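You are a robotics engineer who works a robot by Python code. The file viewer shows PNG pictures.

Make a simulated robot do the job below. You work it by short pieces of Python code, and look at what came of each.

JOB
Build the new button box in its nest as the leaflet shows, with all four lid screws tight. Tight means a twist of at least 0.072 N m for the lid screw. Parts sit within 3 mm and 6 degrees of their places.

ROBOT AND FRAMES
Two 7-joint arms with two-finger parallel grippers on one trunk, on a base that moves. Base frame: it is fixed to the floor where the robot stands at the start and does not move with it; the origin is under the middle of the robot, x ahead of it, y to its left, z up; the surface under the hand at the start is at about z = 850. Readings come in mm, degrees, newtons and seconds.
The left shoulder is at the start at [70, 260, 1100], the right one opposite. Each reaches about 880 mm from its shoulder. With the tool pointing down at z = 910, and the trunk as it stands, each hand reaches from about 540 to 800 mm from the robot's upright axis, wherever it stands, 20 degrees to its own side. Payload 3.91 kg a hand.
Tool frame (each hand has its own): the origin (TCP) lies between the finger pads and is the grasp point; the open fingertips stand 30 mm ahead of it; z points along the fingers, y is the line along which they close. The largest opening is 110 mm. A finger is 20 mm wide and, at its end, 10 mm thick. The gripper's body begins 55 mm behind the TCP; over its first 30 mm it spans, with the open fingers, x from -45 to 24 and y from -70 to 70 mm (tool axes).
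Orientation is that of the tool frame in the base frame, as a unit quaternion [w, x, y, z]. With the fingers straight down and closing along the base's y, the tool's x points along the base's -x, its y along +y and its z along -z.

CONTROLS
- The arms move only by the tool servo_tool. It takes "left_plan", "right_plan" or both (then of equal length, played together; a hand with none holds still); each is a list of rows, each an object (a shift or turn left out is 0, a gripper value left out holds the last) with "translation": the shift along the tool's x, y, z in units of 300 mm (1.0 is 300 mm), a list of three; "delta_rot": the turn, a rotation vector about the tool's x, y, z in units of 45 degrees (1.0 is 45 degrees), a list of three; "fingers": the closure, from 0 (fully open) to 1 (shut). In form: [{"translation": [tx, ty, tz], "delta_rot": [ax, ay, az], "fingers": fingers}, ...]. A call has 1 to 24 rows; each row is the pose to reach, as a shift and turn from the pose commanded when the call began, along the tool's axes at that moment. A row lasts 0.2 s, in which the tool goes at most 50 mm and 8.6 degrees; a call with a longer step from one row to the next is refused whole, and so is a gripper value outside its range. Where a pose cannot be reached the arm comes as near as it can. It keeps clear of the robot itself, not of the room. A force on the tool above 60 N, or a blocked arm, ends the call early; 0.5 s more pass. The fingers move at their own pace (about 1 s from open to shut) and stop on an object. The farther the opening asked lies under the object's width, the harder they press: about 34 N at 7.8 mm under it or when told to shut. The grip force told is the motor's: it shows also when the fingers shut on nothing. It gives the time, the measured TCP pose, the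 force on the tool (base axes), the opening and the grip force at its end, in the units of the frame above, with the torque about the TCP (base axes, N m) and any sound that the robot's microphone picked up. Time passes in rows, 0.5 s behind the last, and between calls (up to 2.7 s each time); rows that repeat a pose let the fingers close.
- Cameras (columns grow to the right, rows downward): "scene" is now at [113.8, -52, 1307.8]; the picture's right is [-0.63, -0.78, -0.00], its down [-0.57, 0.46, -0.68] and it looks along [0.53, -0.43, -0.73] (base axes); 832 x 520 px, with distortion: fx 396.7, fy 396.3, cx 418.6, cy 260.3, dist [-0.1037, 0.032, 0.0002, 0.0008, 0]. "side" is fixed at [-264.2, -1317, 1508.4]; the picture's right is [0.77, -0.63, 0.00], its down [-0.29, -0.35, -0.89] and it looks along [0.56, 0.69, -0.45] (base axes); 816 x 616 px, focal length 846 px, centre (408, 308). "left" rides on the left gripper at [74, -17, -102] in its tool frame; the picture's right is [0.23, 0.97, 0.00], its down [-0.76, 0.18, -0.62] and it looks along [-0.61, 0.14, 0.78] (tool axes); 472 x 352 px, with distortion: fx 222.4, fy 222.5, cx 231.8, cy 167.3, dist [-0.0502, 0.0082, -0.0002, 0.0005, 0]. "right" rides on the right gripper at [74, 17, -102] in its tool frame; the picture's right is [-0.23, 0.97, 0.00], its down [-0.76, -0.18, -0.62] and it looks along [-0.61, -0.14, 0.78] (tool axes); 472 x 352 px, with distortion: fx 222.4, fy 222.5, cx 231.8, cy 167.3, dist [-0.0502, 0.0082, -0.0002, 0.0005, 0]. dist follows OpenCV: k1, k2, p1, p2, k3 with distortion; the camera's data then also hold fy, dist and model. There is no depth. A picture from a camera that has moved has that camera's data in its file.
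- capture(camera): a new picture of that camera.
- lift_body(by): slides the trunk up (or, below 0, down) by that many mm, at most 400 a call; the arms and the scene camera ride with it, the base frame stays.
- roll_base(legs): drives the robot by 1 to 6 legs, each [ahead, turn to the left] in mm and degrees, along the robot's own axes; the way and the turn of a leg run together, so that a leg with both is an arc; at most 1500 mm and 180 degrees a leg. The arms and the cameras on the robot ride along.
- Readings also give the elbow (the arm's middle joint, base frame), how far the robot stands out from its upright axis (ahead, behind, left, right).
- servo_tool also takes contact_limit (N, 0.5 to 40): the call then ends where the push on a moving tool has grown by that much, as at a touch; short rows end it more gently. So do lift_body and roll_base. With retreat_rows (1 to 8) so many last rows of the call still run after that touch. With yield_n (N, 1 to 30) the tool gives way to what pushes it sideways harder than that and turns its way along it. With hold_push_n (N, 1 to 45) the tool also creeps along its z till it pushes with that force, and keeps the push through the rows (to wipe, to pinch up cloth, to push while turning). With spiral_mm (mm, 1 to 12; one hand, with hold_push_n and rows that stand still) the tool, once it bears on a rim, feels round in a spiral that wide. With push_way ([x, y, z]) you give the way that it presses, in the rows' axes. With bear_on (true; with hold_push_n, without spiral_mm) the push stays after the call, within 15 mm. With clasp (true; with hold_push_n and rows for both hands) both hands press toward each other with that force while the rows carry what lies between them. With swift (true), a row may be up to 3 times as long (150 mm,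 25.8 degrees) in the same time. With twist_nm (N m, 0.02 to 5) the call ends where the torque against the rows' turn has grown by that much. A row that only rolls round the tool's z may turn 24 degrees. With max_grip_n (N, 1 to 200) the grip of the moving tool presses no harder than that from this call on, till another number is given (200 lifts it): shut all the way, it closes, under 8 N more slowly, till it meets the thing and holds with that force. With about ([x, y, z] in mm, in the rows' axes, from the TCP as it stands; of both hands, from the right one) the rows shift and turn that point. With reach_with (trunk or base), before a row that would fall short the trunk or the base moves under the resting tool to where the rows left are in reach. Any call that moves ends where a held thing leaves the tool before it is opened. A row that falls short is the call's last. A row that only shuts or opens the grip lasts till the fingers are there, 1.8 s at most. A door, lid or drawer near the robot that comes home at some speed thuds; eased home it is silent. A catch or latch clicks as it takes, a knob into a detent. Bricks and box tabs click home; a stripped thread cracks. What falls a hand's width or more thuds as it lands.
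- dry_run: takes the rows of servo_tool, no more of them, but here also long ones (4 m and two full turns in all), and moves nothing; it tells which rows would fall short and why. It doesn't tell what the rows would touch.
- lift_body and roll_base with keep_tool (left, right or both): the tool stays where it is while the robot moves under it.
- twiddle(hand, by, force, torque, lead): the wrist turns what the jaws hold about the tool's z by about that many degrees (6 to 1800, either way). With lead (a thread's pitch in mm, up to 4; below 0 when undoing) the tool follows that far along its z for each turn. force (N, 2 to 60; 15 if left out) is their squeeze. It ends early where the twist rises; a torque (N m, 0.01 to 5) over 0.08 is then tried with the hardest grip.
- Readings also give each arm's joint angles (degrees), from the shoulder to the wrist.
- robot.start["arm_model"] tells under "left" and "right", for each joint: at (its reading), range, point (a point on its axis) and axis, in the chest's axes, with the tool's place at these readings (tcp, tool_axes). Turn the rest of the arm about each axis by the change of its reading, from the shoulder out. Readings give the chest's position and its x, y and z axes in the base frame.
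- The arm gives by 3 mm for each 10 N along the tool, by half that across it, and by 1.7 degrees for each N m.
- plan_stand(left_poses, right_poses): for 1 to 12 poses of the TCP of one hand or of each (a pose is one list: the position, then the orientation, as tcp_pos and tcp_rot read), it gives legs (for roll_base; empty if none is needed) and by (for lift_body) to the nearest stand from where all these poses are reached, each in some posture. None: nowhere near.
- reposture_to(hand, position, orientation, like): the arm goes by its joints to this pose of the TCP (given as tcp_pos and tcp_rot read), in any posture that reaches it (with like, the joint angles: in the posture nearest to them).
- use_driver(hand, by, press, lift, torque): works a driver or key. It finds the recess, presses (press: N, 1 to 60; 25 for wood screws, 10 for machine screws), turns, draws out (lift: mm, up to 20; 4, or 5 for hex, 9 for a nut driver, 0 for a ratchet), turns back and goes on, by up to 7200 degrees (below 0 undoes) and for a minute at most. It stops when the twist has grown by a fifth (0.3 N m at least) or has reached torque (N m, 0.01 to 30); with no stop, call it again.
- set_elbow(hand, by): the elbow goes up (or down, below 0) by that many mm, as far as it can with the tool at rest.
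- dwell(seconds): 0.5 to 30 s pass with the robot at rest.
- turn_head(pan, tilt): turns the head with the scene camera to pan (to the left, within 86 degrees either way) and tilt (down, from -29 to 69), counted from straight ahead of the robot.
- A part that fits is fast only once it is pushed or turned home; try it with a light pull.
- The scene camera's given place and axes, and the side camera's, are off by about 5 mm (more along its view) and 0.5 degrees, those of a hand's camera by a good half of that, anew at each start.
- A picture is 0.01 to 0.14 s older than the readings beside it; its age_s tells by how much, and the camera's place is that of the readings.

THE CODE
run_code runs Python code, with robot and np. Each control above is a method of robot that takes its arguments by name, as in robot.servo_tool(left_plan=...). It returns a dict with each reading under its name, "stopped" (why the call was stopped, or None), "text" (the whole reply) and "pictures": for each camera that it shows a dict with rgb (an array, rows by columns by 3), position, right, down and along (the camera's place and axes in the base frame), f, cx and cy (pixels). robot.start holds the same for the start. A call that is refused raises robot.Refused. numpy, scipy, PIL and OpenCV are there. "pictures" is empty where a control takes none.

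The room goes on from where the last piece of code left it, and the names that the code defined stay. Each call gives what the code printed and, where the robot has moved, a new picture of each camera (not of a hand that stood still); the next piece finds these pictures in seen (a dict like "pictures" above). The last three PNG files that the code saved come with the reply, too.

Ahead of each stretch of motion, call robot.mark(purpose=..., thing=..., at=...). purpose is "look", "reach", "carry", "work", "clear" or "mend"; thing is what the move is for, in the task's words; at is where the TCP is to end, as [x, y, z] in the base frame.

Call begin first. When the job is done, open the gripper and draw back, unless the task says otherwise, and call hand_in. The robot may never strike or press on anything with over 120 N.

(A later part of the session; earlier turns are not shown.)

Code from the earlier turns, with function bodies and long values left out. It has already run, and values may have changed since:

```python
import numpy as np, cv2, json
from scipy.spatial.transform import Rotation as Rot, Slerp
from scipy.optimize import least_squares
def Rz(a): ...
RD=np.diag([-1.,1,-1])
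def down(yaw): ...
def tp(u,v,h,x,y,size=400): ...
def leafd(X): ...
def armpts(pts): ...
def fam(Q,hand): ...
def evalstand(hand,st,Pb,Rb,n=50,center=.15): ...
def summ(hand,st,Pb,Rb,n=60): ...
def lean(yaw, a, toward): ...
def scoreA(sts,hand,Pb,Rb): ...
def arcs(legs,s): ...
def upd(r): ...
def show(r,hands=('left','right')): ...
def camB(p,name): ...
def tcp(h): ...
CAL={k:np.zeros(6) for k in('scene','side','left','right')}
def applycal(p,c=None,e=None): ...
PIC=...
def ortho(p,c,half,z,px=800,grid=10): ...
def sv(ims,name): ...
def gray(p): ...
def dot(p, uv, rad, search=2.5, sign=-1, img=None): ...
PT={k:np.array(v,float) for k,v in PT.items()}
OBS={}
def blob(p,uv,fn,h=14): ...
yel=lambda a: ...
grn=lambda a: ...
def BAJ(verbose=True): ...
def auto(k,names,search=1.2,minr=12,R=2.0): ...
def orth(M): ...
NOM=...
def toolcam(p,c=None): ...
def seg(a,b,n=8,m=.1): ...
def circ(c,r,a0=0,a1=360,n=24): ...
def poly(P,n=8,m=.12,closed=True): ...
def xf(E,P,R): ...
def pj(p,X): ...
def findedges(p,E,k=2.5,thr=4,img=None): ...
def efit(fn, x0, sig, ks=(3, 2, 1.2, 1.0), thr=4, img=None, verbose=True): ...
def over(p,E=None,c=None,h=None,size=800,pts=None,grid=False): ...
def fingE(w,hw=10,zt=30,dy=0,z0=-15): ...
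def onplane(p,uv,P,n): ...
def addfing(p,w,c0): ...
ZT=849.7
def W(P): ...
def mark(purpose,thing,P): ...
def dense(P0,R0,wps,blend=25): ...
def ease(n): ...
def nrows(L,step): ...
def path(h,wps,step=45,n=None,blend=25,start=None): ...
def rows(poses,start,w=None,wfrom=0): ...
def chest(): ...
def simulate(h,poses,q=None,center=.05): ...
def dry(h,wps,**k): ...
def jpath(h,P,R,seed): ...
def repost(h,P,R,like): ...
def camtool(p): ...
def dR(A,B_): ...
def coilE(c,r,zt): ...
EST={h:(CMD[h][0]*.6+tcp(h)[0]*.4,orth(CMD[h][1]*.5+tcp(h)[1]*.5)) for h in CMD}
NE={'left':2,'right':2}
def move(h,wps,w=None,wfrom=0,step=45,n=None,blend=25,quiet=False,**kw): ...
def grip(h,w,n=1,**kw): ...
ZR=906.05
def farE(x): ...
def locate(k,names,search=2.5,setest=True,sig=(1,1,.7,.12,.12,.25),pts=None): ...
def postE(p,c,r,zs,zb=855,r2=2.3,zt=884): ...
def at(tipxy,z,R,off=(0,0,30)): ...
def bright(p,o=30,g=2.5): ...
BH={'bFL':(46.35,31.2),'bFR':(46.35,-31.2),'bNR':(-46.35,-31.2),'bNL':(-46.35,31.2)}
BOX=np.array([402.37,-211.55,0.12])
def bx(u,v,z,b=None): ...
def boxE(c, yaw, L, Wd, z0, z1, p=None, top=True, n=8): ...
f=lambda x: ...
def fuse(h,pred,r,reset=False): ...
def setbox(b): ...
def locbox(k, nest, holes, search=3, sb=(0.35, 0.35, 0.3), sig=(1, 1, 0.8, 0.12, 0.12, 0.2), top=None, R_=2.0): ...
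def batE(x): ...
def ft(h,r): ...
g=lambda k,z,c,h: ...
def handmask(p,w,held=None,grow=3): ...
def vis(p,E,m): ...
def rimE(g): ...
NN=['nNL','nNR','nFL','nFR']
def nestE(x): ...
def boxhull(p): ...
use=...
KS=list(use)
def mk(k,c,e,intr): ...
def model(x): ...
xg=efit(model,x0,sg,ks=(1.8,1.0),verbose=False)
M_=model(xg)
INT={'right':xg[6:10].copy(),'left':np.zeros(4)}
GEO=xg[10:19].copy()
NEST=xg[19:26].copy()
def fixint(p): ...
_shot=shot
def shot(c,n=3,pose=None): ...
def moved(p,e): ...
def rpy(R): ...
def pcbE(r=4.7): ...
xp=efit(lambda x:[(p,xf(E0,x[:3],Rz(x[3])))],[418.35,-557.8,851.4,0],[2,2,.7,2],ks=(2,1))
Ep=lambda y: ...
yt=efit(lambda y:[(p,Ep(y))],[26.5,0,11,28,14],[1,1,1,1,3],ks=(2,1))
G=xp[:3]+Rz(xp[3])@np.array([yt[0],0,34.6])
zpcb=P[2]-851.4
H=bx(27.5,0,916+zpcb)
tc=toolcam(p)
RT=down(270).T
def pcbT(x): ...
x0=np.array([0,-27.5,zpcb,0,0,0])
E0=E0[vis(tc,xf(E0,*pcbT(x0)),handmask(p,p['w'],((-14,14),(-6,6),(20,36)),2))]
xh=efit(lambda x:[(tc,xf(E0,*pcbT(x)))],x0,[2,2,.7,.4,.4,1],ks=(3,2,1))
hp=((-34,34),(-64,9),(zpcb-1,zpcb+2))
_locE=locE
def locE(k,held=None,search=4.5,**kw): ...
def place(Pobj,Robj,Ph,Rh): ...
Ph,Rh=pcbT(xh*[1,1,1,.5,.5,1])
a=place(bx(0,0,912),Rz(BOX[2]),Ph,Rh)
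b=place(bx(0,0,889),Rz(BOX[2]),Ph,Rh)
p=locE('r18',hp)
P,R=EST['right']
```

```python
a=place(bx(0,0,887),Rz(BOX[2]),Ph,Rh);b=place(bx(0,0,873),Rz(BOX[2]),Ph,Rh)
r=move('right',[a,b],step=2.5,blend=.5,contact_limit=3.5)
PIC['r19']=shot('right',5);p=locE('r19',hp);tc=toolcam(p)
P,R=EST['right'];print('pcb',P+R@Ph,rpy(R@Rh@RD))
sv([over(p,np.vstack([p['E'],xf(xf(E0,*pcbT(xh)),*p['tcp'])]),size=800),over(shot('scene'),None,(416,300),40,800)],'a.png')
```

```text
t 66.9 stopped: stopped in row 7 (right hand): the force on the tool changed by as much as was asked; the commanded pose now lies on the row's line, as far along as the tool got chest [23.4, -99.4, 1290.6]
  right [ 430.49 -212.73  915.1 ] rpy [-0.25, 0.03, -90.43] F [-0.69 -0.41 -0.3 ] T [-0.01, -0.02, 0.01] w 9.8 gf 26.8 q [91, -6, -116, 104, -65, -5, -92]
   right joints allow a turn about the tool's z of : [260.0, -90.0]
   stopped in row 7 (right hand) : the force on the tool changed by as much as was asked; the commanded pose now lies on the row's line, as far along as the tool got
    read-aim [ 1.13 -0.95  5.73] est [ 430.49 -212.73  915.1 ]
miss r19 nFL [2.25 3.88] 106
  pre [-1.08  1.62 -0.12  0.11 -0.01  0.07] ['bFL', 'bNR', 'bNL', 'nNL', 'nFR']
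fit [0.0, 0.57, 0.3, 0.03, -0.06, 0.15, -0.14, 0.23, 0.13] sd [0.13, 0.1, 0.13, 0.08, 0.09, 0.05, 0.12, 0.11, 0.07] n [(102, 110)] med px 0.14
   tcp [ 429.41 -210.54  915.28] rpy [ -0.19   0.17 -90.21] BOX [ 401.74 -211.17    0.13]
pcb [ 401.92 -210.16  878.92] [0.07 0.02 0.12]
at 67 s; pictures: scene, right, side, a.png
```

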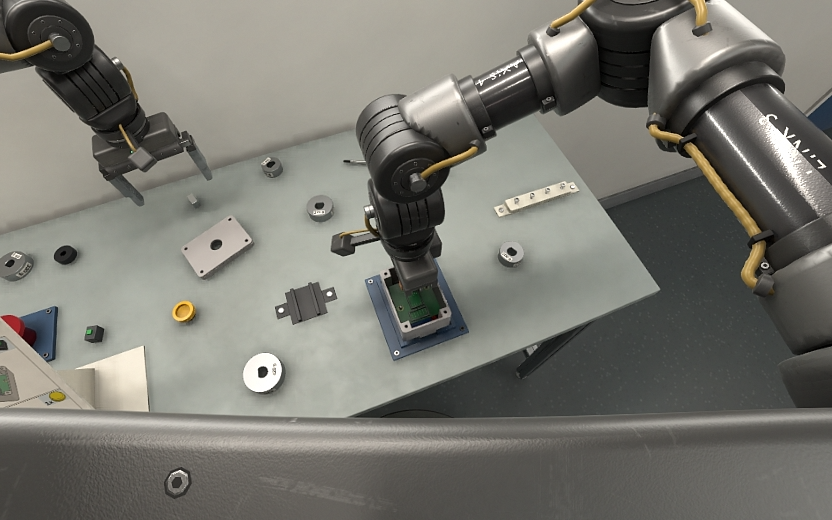

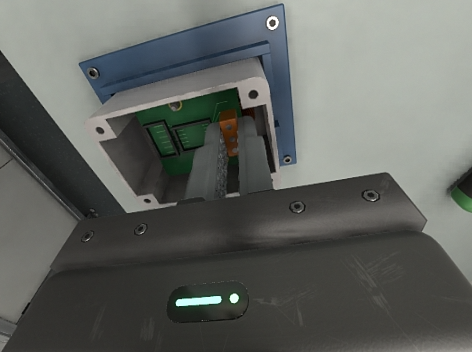

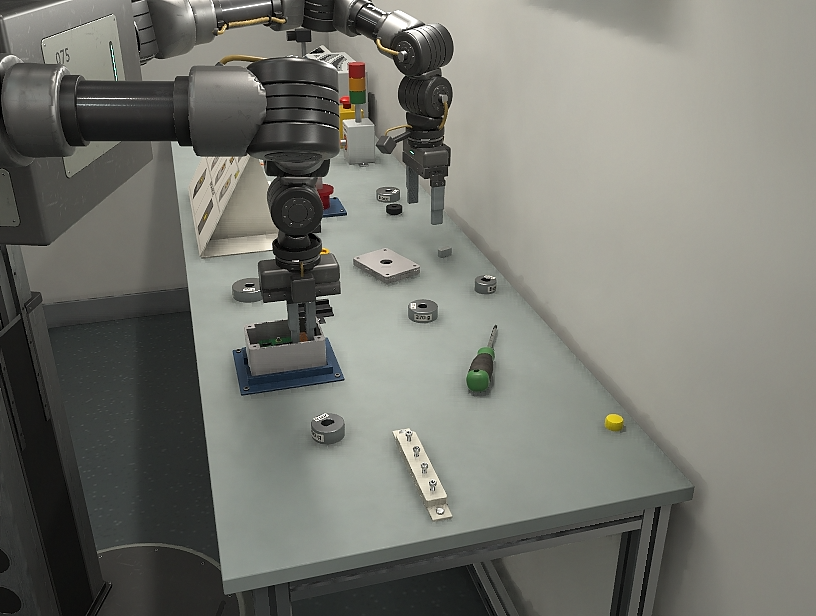

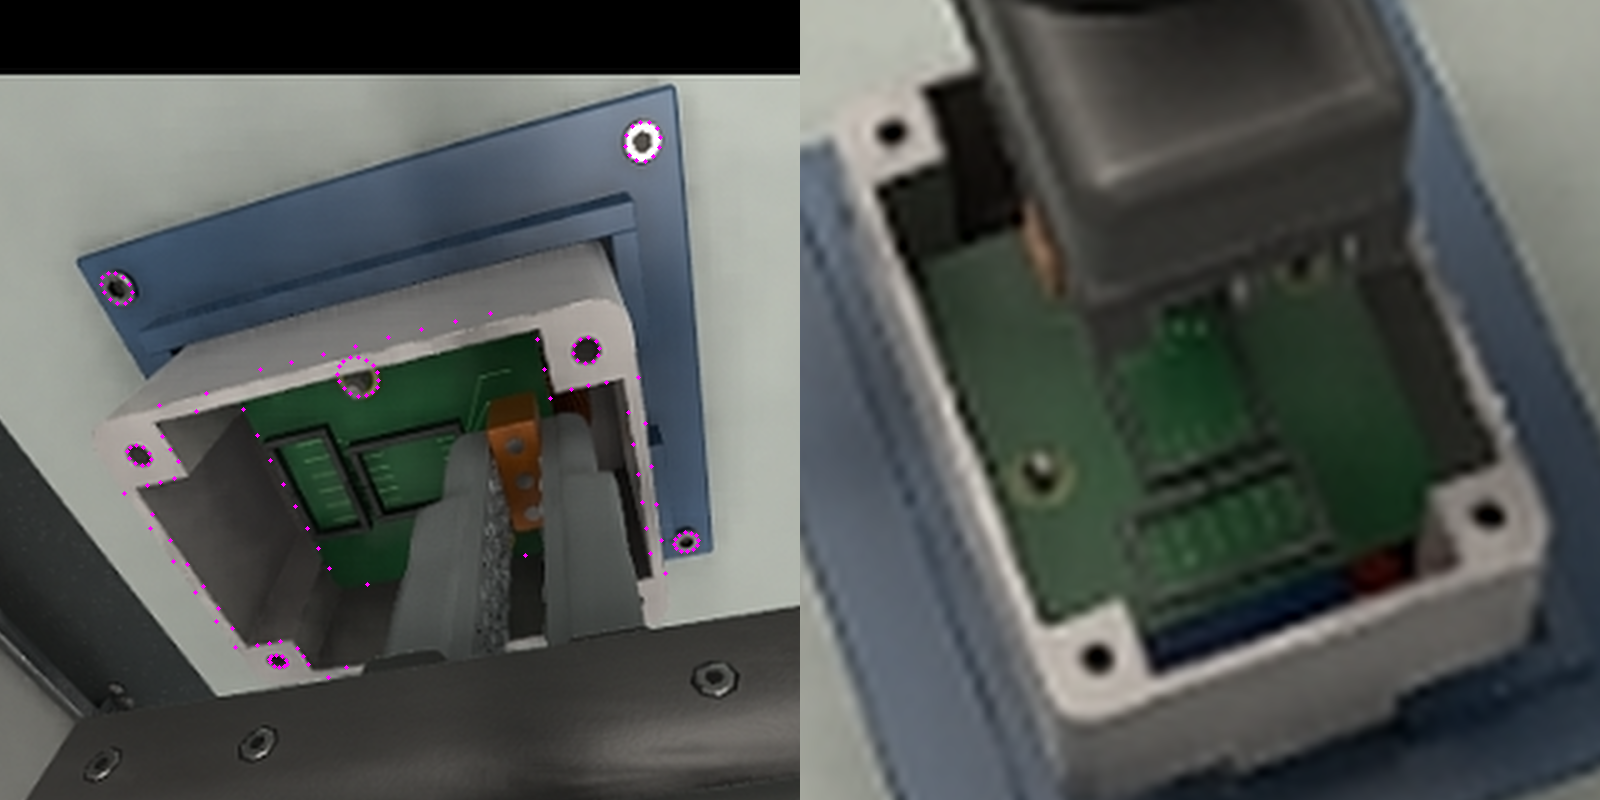

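```python
P,R=EST['right']
mark('work','circuit board',P+[0,-.7,-2])
r=move('right',[(P+[0,-.8,-0.5],None),(P+[0,-.8,-4.2],None)],step=1.2,blend=.3);ft('right',r);print([l for l in r['text'].split('\n') if 'sound' in l or 'heard' in l or 'click' in l])
cmd=EST['right']
PIC['r20']=shot('right',5,pose=(P+[0,-.4,-.5],R));p=locE('r20',hp);tc=toolcam(p)
E1=E0[(E0[:,1]<22)]
xh2=efit(lambda x:[(tc,xf(E1,*pcbT(x)))],xh,[.3,.3,.5,3,1,.3],ks=(2,1))
P2,R2=EST['right'];print('pcb',P2+R2@xh2[:3]);EST['right']=cmd
```

```text
t 67.9 stopped: None chest [24.5, -99.2, 1290.6]
  right [ 430.6  -213.23  914.9 ] rpy [-0.57, -0.04, -90.43] F [ 0.88 -1.03  8.4 ] T [0.03, 0.18, -0.01] w 9.8 gf 27.0 q [91, -6, -116, 104, -65, -5, -92]
   right joints allow a turn about the tool's z of : [270.0, -90.0]
    read-aim [ 1.19 -1.89  3.82] est [ 429.41 -211.34  911.08]
   F [ 0.88 -1.03  8.4 ] T(Nmm) [-43.95 177.11 -10.  ] contact at (n,t) from TCP ~ [-21.08  -5.23]
[]
  pre [-0.08 -0.41  0.1   0.09 -0.01  0.05] ['bFL', 'bNR', 'bNL', 'nNL', 'nFL', 'nFR']
fit [-0.01, 0.27, 0.35, -0.06, 0.06, -0.06, -0.12, 0.01, 0.02] sd [0.13, 0.11, 0.13, 0.08, 0.1, 0.05, 0.12, 0.11, 0.07] n [(101, 111)] med px 0.15
   tcp [ 429.32 -211.08  915.23] rpy [ -0.25   0.21 -90.22] BOX [ 401.62 -211.16    0.15]
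fit [-0.01, -27.46, 36.22, 0.04, 0.02, -0.36] sd [0.2, 0.16, 0.5, 0.88, 0.69, 0.28] n [(9, 14)] med px 0.04
pcb [ 401.7  -210.85  879.13]
at 68 s; pictures: scene, side
```

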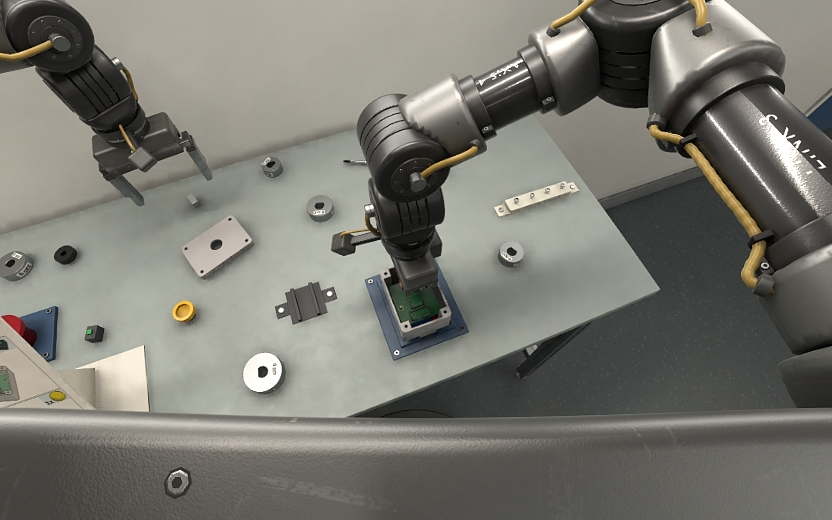

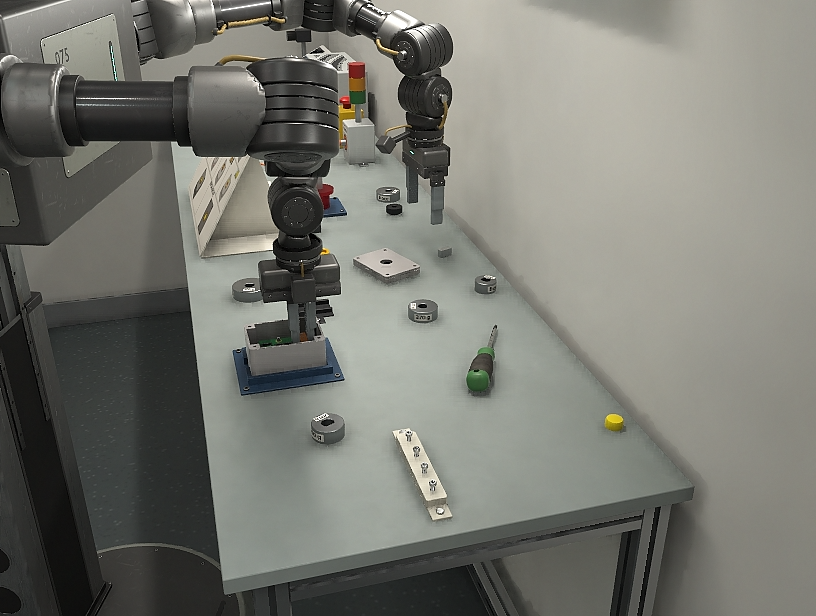

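```python
ks=['r7','r9','r11','r14'];bb={k:xg[28+3*use[k][0]:31+3*use[k][0]] for k in ks}
fn=lambda x:[(bright(PIC[k],10,2),postE(PIC[k],bx(x[0],x[1],0,bb[k]),x[2],x[3],x[4])) for k in ks]
x=efit(fn,[14,-26,4.4,876,856],[1,1,.5,3,2],ks=(1.5,1,.8))
sv([over(p,E,h=13,size=420,pts=[bx(x[0],x[1],z,bb[k]) for z in(880,885)]) for k,(p,E) in zip(ks,fn(x))],'a.png')
sv([over(PIC['D'],None,(278.5,339),8,600),over(shot('side',5),None,(278.5,339),8,600,pts=[bx(-6,26,z) for z in(875,877,879,885)])],'b.png')
```

```text
fit [13.99, -25.97, 4.48, 875.66, 855.57] sd [0.04, 0.07, 0.03, 0.14, 0.2] n [(34, 36), (32, 36), (33, 36), (33, 36)] med px 0.21
at 68 s; pictures: a.png, b.png
```

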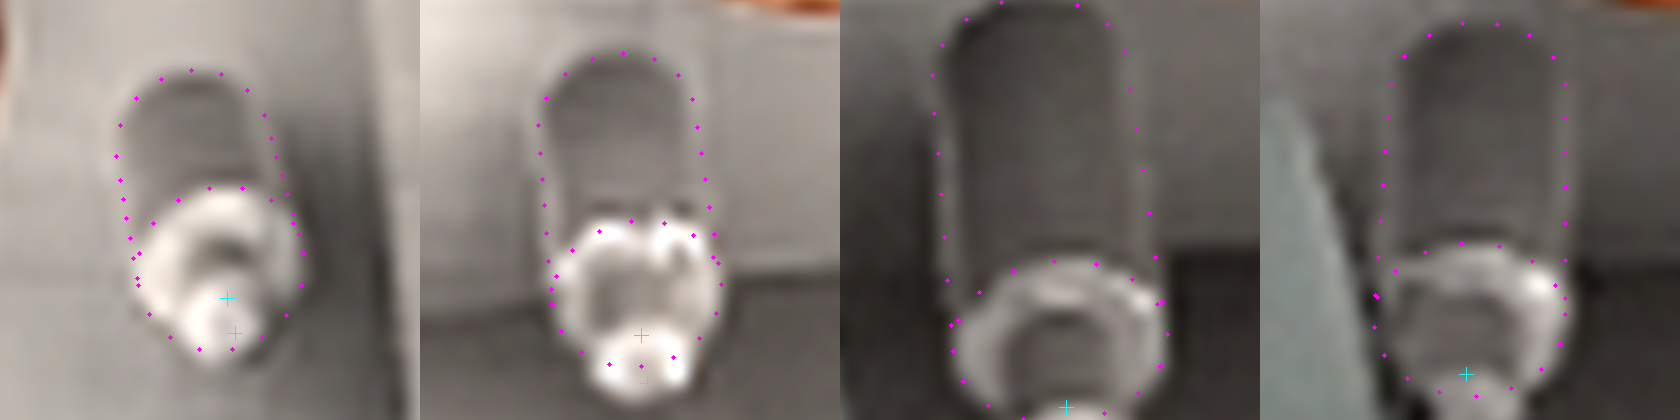

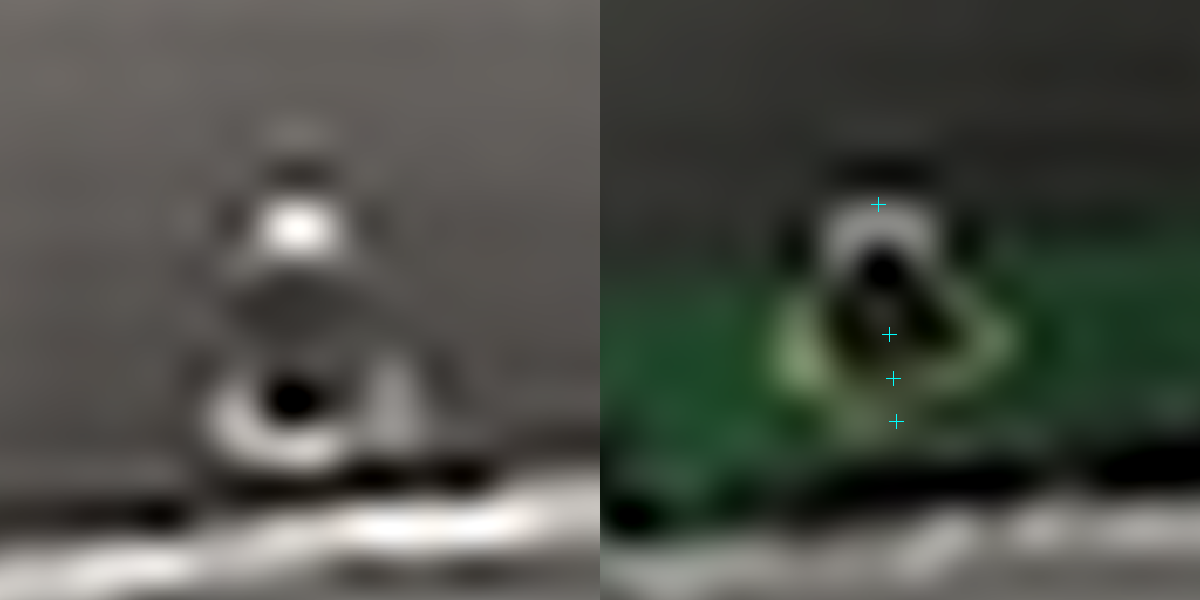

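```python
Pc,R=EST['right']
r=move('right',[(Pc+[0,0,-4.5],None)],step=1.2,w=0,max_grip_n=200);ft('right',r);print(r['text'])
```

```text
t 69.2 stopped: None chest [24.2, -98.4, 1290.9]
  right [ 431.34 -211.92  914.1 ] rpy [-0.51, -0.35, -90.27] F [-0.23 -1.73 21.3 ] T [-0.09, 0.41, 0.01] w 9.8 gf 27.7 q [91, -6, -116, 103, -65, -4, -93]
   right joints allow a turn about the tool's z of : [270.0, -90.0]
    read-aim [ 1.93 -0.59  7.52] est [ 429.41 -211.34  906.58]
   F [-0.23 -1.73 21.3 ] T(Nmm) [-245.43  340.54   10.  ] contact at (n,t) from TCP ~ [-15.99 -11.52]
t: 69.2
left_tcp_pos: [698.9, -180.6, 973.9]
left_tcp_rot: [0.0, 0.161, 0.987, -0.001]
left_contact_force: [0.1, 0.2, 0.2]
left_torque: [0.0, 0.01, 0.03]
left_gripper_width: 109.9
left_finger_force: 0.1
left_joint angles: [97.0, 48.3, -113.6, 88.4, -71.6, 5.1, 156.0]
left_elbow: [632.7, 32.3, 1310.6]
right_tcp_pos: [311.7, -365.8, 914.1]
right_tcp_rot: [-0.002, 0.837, 0.547, -0.005]
right_contact_force: [-0.9, -1.5, 21.3]
right_torque: [-0.09, 0.41, 0.01]
right_gripper_width: 9.8
right_finger_force: 27.7
right_joint angles: [90.7, -6.3, -115.7, 103.1, -65.0, -4.5, -92.6]
right_elbow: [206.0, -544.6, 1283.3]
right joints allow a turn about the tool's z of: [270.0, -90.0]
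trunk travel left (down, up): [-801.0, 139.0]
robot x, y, heading: [20.8, -99.0, -44.6]
stands out: [593.0, 284.0, 603.0, 323.0]
chest position: [24.2, -98.4, 1290.9]
chest axes: [[0.7128, -0.7014, 0.0011], [0.7014, 0.7128, 0.0], [-0.0008, 0.0007, 1.0]]
head pan, tilt: [0.1, 61.9]
at 69 s; pictures: scene, side
```

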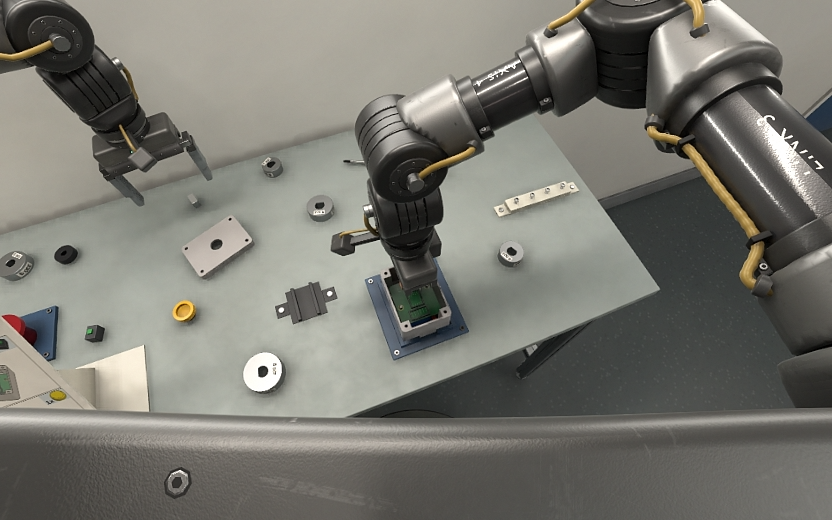

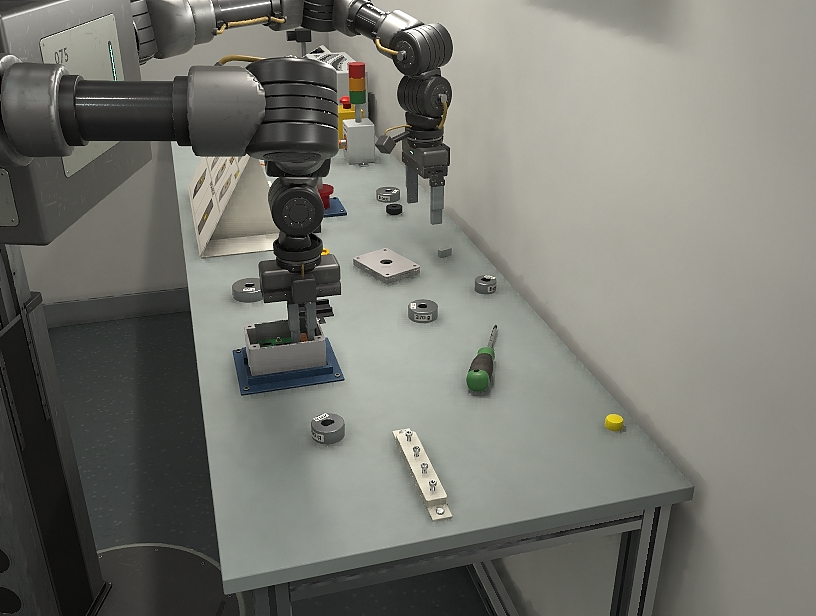

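```python
def still(h,wps,k=3,step=3,w=None,**kw):
    st=EST[h];ps=path(h,wps,step,None,1,st);ps+=ps[-1:]*k
    r=upd(robot.servo_tool(**{h+'_plan':rows(ps,st,w)},**kw));EST[h]=ps[-1] if not r['stopped'] else tcp(h);show(r,(h,));ft(h,r);return r
Pc,R=EST['right']
r=still('right',[((Pc[0],Pc[1],916.5),None)])
cmd=EST['right']
PIC['r21']=shot('right',5,pose=cmd);p=locE('r21',hp);tc=toolcam(p)
xh2=efit(lambda x:[(tc,xf(E1,*pcbT(x)))],xh,[.3,.3,.5,3,1,.3],ks=(2,1))
P2,R2=EST['right'];print('pcb',P2+R2@xh2[:3])
sv([over(PIC['r19'],None,(200,130),60,700),over(p,None,(200,130),60,700)],'a.png')
```

```text
t 70.8 stopped: None chest [25.0, -98.8, 1290.1]
  right [ 429.98 -212.3   916.1 ] rpy [-0.25, 0.03, -90.43] F [-0.61  0.39 -1.  ] T [0.02, 0.01, -0.01] w 9.7 gf 27.0 q [91, -6, -115, 104, -65, -5, -92]
   left_mean force : [-0.03, 0.04, -0.48]
   right_mean force : [-0.2, -0.06, 0.38]
   right joints allow a turn about the tool's z of : [270.0, -90.0]
   F [-0.16 -0.13  0.38] T(Nmm) [ 14.38  17.12 -10.  ] contact at (n,t) from TCP ~ [-45.05  37.85]
  pre [ 0.37 -0.32 -0.03 -0.01 -0.11 -0.02] ['bFL', 'bNR', 'bNL', 'nNL', 'nFL', 'nFR']
fit [0.1, 0.08, 0.33, -0.01, -0.01, -0.03, 0.11, -0.38, -0.28] sd [0.12, 0.11, 0.13, 0.08, 0.09, 0.05, 0.12, 0.12, 0.07] n [(101, 111)] med px 0.16
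   tcp [ 429.89 -211.58  916.8 ] rpy [ -0.07   0.15 -90.26] BOX [ 401.73 -211.54   -0.14]
fit [-0.54, -27.29, 36.06, -2.28, -1.96, -0.44] sd [0.3, 0.24, 0.67, 1.11, 0.88, 0.31] n [(11, 14)] med px 0.29
pcb [ 402.55 -211.91  880.77]
at 71 s; pictures: scene, side, a.png
```

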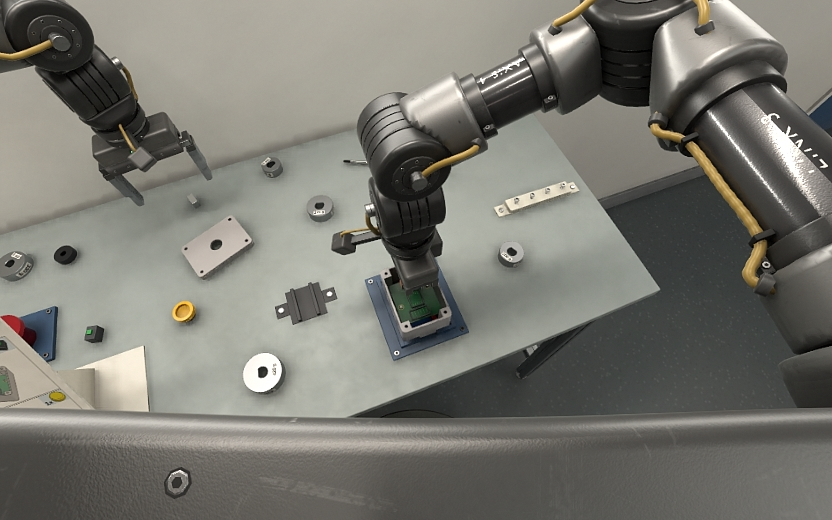

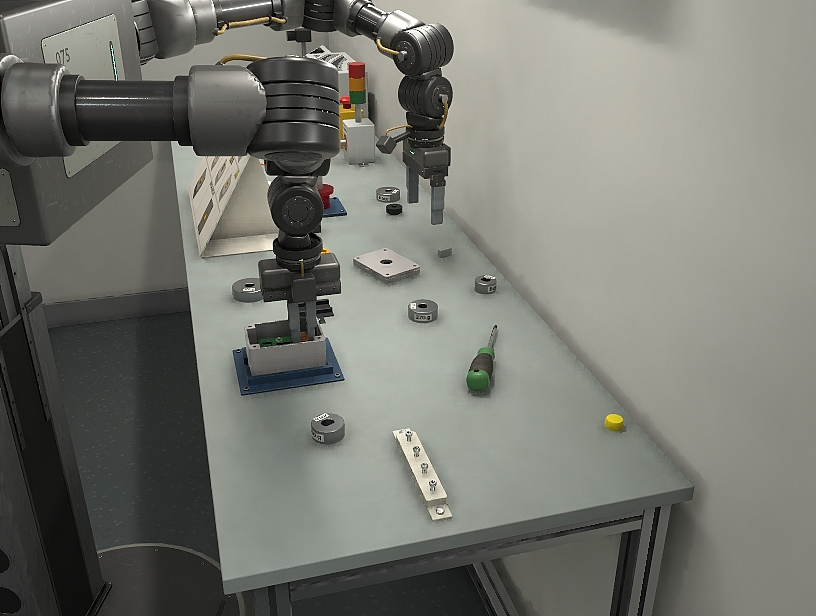

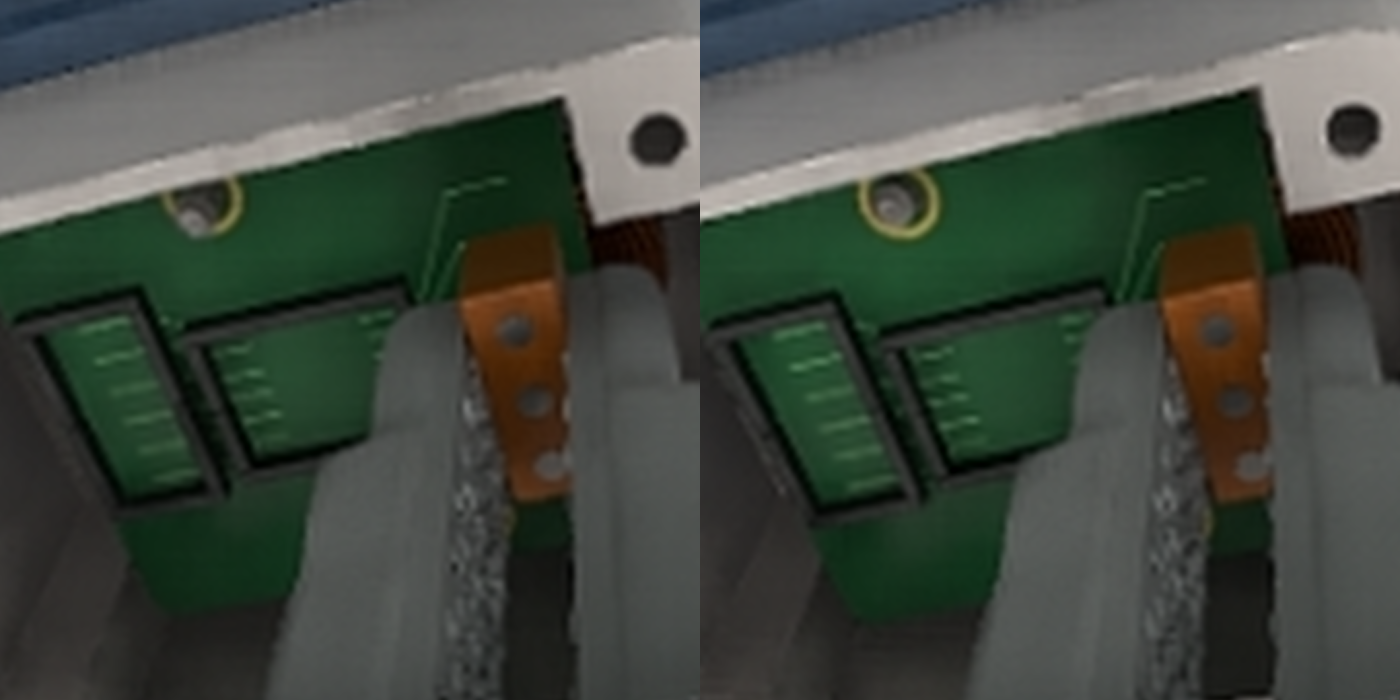

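```python
P,R=EST['right']
mark('carry','circuit board',(429.4,-211.6,915))
r=move('right',[((429.4,-211.6,914.2),None)],n=2);ft('right',r)
mark('clear','circuit board',(429.4,-211.6,955))
grip('right',18)
r=move('right',[((429.4,-211.6,948),None),((420,-235,957),None)],step=16,blend=8)
PIC['r22']=shot('right',5);p=locE('r22')
def pcbfit(p,x0=None,held=None,sig=(1,1,1,3,3,2)):
    E=np.vstack([pcbE(),boxE((27.5,0),0,11,28,0,15)]);x0=np.r_[bx(0,0,878.6),0,0,BOX[2]] if x0 is None else x0
    T=lambda x:(x[:3],Rot.from_rotvec(np.radians(x[3:6])).as_matrix())
    X=xf(E,*T(x0));o=p['position'];Y=o+(X[:,:3]-o)*((ZR-o[2])/(X[:,2]-o[2]))[:,None];Y=(Y-bx(0,0,0))@Rz(BOX[2])
    ok=vis(p,X,handmask(p,p['w'],held,2))&(np.abs(Y[:,1])<36)&(np.abs(Y[:,0])<51)&~((np.abs(Y[:,0])>38)&(np.abs(Y[:,1])>23.5));E=E[ok]
    x=efit(lambda x:[(p,xf(E,*T(x)))],x0,sig,ks=(2,1.2,1));return x,xf(E,*T(x))
xpc,E=pcbfit(p)
sv([over(p,E,h=70,size=900)],'a.png')
```

```text
t 71.4 stopped: None chest [25.0, -98.8, 1290.1]
  right [ 429.97 -211.53  913.4 ] rpy [-0.16, -0.03, -90.43] F [ 1.92 -0.91  1.2 ] T [-0.01, -0.01, 0.06] w 9.7 gf 27.0 q [91, -6, -116, 104, -65, -5, -92]
   right joints allow a turn about the tool's z of : [270.0, -90.0]
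    read-aim [ 0.57  0.07 -0.8 ] est [ 429.51 -211.59  914.04]
   F [ 1.92 -0.91  1.2 ] T(Nmm) [ -5.21 -13.15  60.  ] contact at (n,t) from TCP ~ [10.96 -4.34]
t 72.0 stopped: None chest [25.3, -98.8, 1290.1]
  right [ 430.22 -211.1   913.2 ] rpy [0.0, 0.0, -90.43] F [ 2.55 -0.86  4.9 ] T [-0.05, -0.01, 0.05] w 17.7 gf 0.0 q [91, -6, -116, 104, -65, -5, -92]
   left_mean force : [0.25, 0.13, -0.05]
   right_mean force : [1.55, -1.55, 2.31]
   right joints allow a turn about the tool's z of : [270.0, -90.0]
t 73.3 stopped: None chest [24.5, -99.2, 1290.1]
  right [ 418.82 -235.1   957.  ] rpy [0.0, 0.0, -90.43] F [-0.5  -0.11 -0.2 ] T [0.0, 0.01, 0.01] w 18.1 gf 0.1 q [96, -1, -112, 112, -67, -3, -89]
   right joints allow a turn about the tool's z of : [260.0, -90.0]
    read-aim [-1.18 -0.1   0.  ] est [ 419.76 -235.02  957.  ]
  pre [-1.03 -0.64 -0.    0.07 -0.03 -0.05] ['bFL', 'bFR', 'bNR', 'bNL', 'nNL', 'nFR']
fit [0.19, 0.78, 0.69, -0.02, -0.03, 0.18, -0.01, 0.11, 0.1] sd [0.21, 0.22, 0.12, 0.1, 0.1, 0.08, 0.14, 0.14, 0.08] n [(122, 127)] med px 0.16
   tcp [ 418.93 -234.88  957.69] rpy [ -0.01   0.13 -90.19] BOX [ 401.72 -211.43   -0.03]
fit [401.18, -211.24, 878.43, 0.7, -0.01, -0.15] sd [0.06, 0.07, 0.24, 0.22, 0.23, 0.1] n [(95, 96)] med px 0.11
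at 73 s; pictures: scene, right, side, a.png
```

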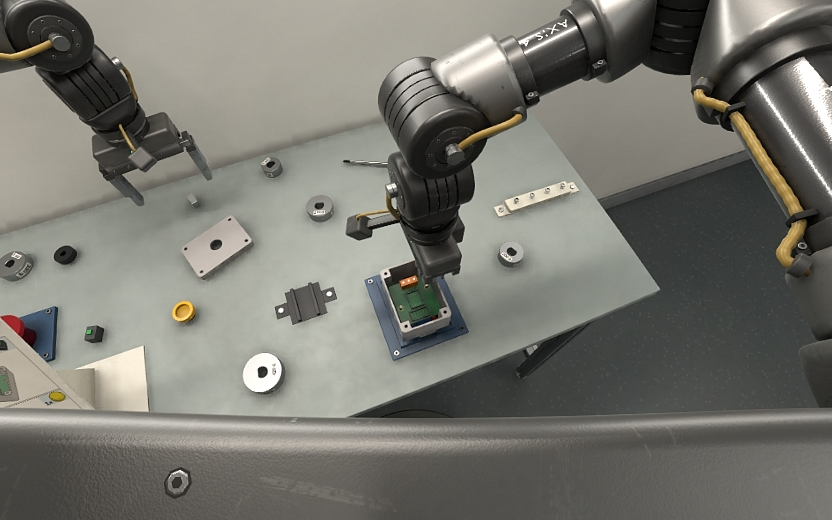

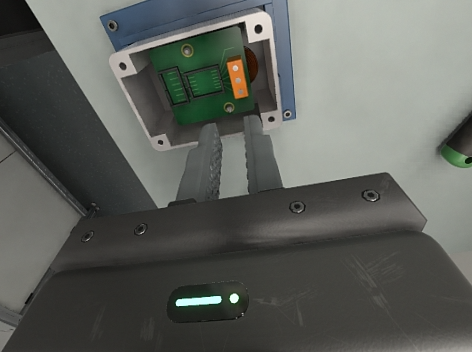

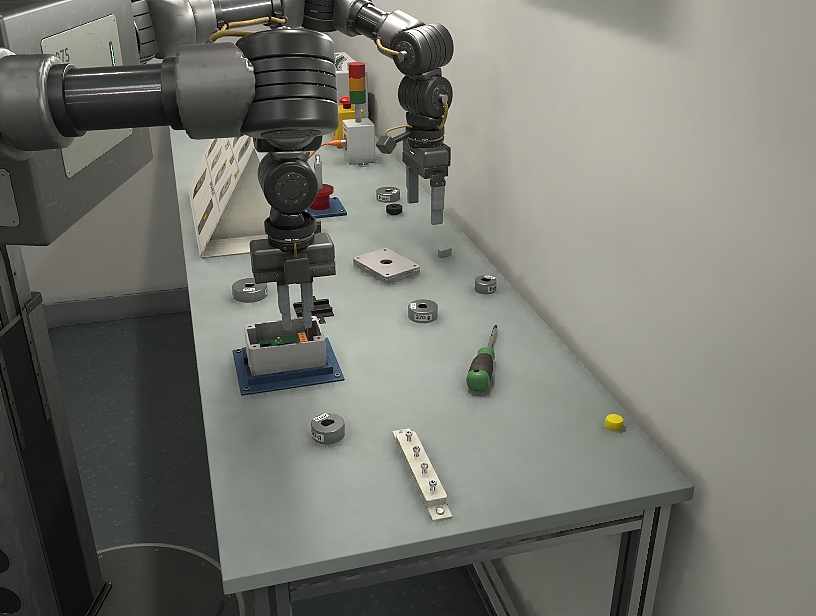

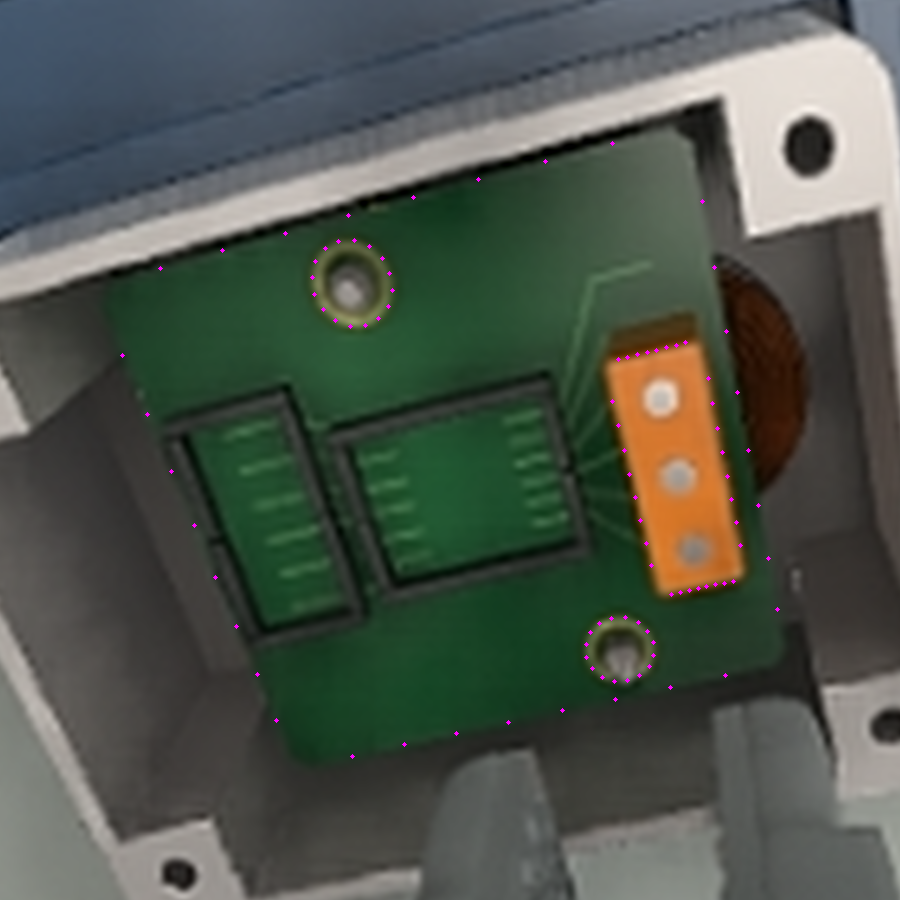

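```python
TP=lambda x:(x[:3],Rot.from_rotvec(np.radians(x[3:6])).as_matrix())
p=PIC['r22']
def sockE(s): return np.vstack([boxE((s[0],0),0,s[1],s[2],0,s[6]),boxE((s[3],0),0,s[4],s[5],0,s[6])])
sv([ortho(bright(p,10,2),(390,-211.2),28,882.4,800,5),ortho(PIC['l2'],(759,117),20,863.7,800,5)],'a.png')
H=(523,-452,945)
mark('reach','lid screw',H)
move('right',[((470,-340,965),None),(H,down(270))],step=40)
PIC['r23']=shot('right',5)
fr=lambda x:[(PIC['l2'],boxE(x,x[2],x[3],x[4],ZT,x[5],[2]))]
xr=efit(fr,[759,117.5,20,25,12,863.7],[2,2,3,1,1,2],ks=(2,1.2,1))
print(EST['left'][0],PIC['l2']['position']-EST['left'][1]@toolcam(PIC['l2'])['position'])
dry('left',[((xr[0]-2,xr[1],915),down(xr[2])),((xr[0],xr[1],886),None)])
sv([over(*fr(xr)[0])],'b.png')
```

```text
t 75.4 stopped: None chest [24.5, -99.1, 1294.4]
  right [ 522.53 -453.37  943.9 ] rpy [-0.1, 0.06, -90.27] F [-0.09 -0.04 -0.1 ] T [0.0, 0.03, 0.0] w 18.1 gf 0.0 q [97, 17, -122, 86, -60, 8, -132]
   right joints allow a turn about the tool's z of : [310.0, -50.0]
    read-aim [-0.47 -1.37 -1.1 ] est [ 522.91 -452.27  944.78]
fit [758.84, 118.28, 20.61, 25.08, 11.43, 864.72] sd [0.22, 0.1, 0.72, 0.21, 0.17, 0.42] n [(40, 40)] med px 0.1
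[715.18 112.11 975.  ] [715.5  112.96 974.82]
left sim(ok,margin,leaf,j7) [(True, 15, 176, 158), (True, 16, 162, 160), (True, 19, 145, 158)] (True, 19, 145, 158) allok True minleaf 145 [  83.   42. -110.   66.  -65.    5.  158.]
3 every row is in reach
at 75 s; pictures: scene, right, side, a.png, b.png
```

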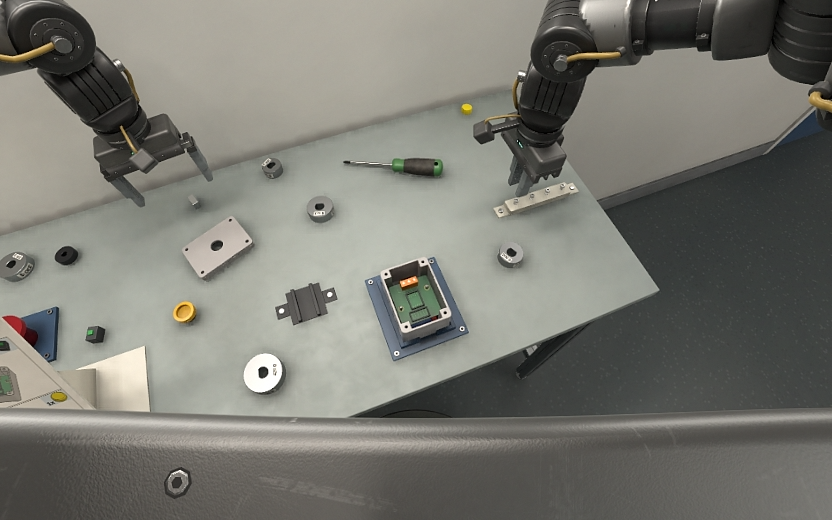

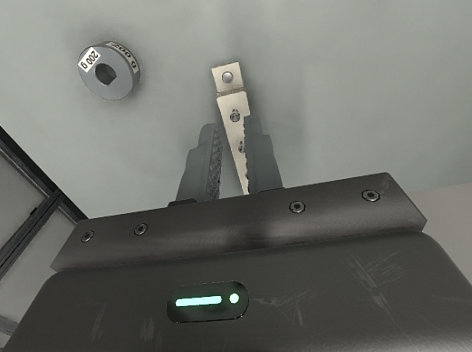

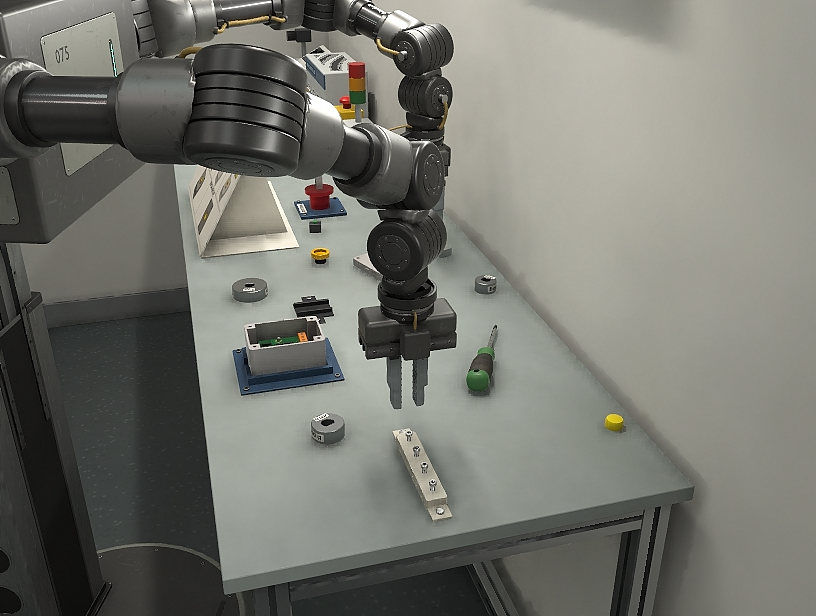

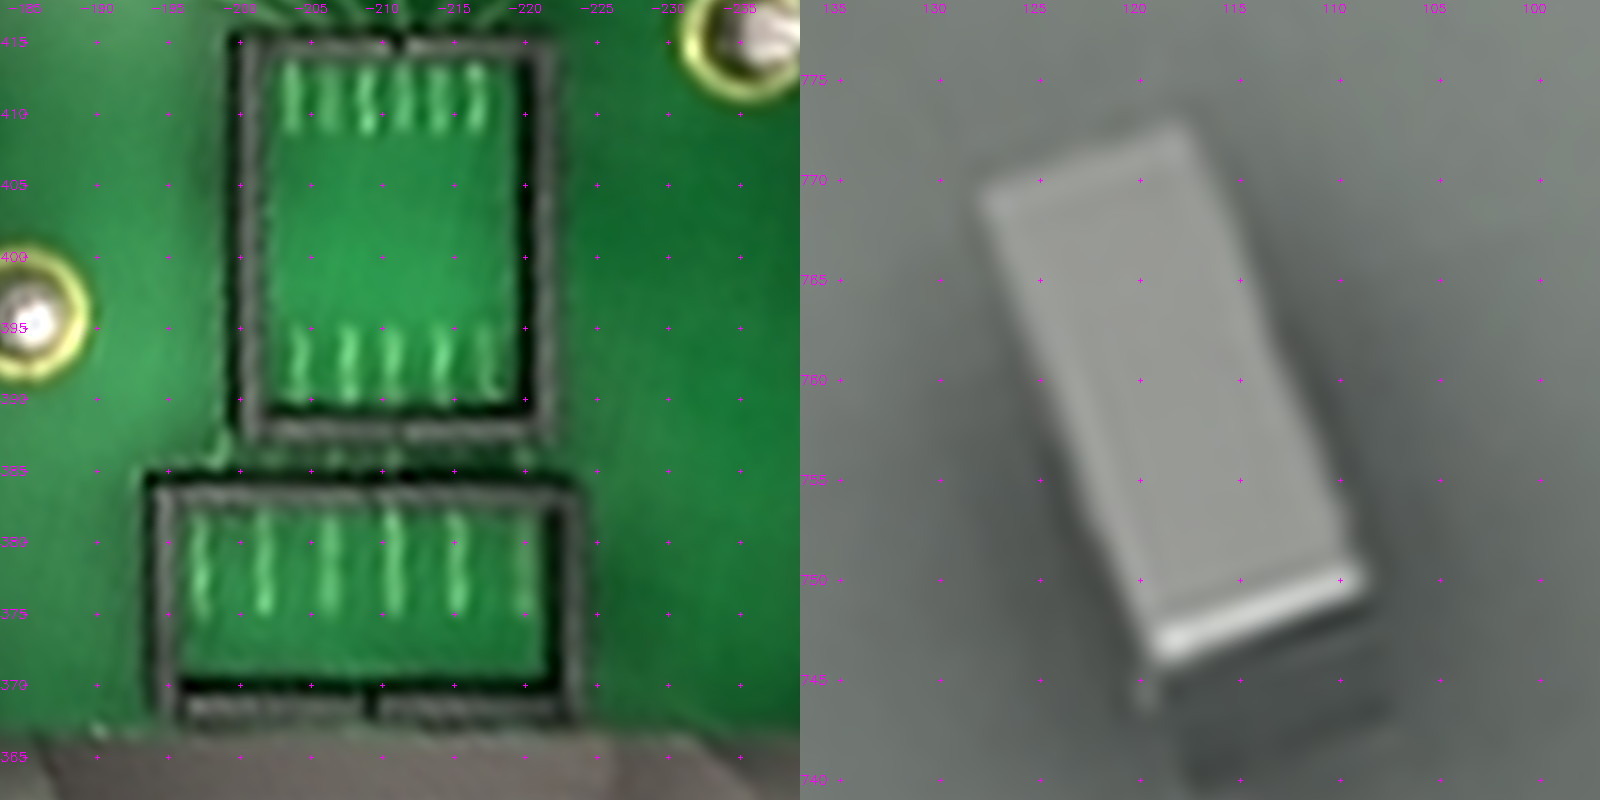

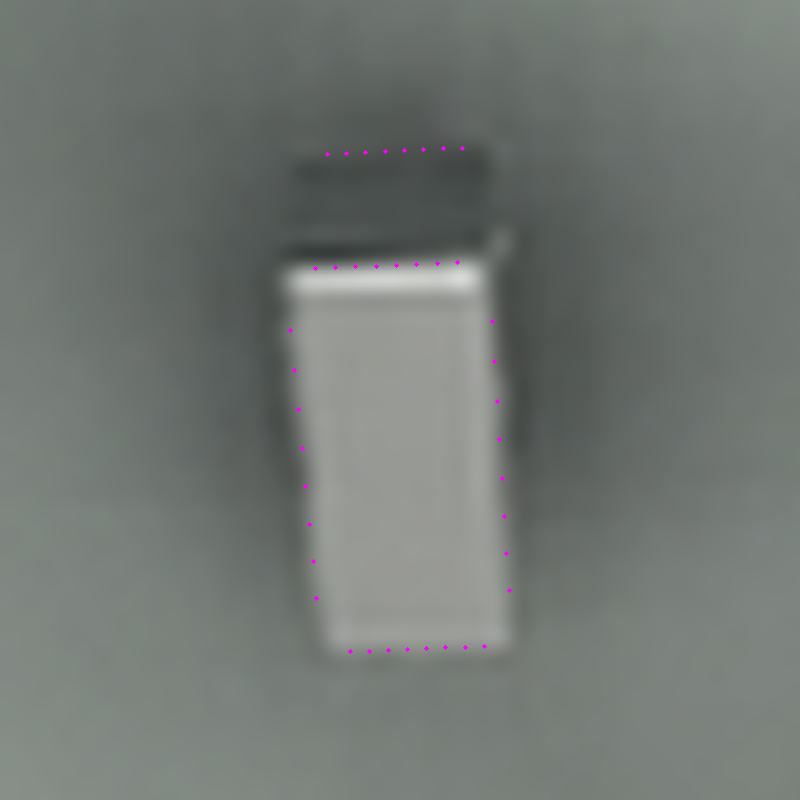

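```python
print(tcp('left')[0])
EST['left']=(np.array([715.4,112.6,974.9]),EST['left'][1])
G=np.array([xr[0],xr[1],886.3])
mark('reach','relay',G)
move('left',[((xr[0]-6,xr[1]-1,935),down(xr[2])),(G+[0,0,16],None)],w=22,step=22)
PIC['l3']=p=shot('left',5)
fr=lambda x:[(p,boxE(x,x[2],x[3],x[4],ZT,x[5],[2]))]
xr=efit(fr,xr,[2,2,3,.5,.5,.5],ks=(3,2,1.2,1))
sv([over(*fr(xr)[0],h=45)],'a.png')
```

```text
[714.6  111.47 974.8 ]
t 77.4 stopped: None chest [24.5, -99.0, 1294.4]
  left [759.9  117.34 903.  ] rpy [-0.11, -0.0, 20.42] F [0.41 0.07 0.1 ] T [0.0, 0.04, -0.01] w 22.3 gf 0.1 q [86, 42, -113, 68, -65, 7, 160]
   left joints allow a turn about the tool's z of : [340.0, -20.0]
    read-aim [ 1.06 -0.93  0.7 ] est [759.19 117.97 902.53]
fit [758.41, 118.44, 20.57, 25.37, 11.16, 865.34] sd [0.12, 0.1, 0.63, 0.15, 0.13, 0.29] n [(40, 40)] med px 0.14
at 77 s; pictures: scene, left, side, a.png
```

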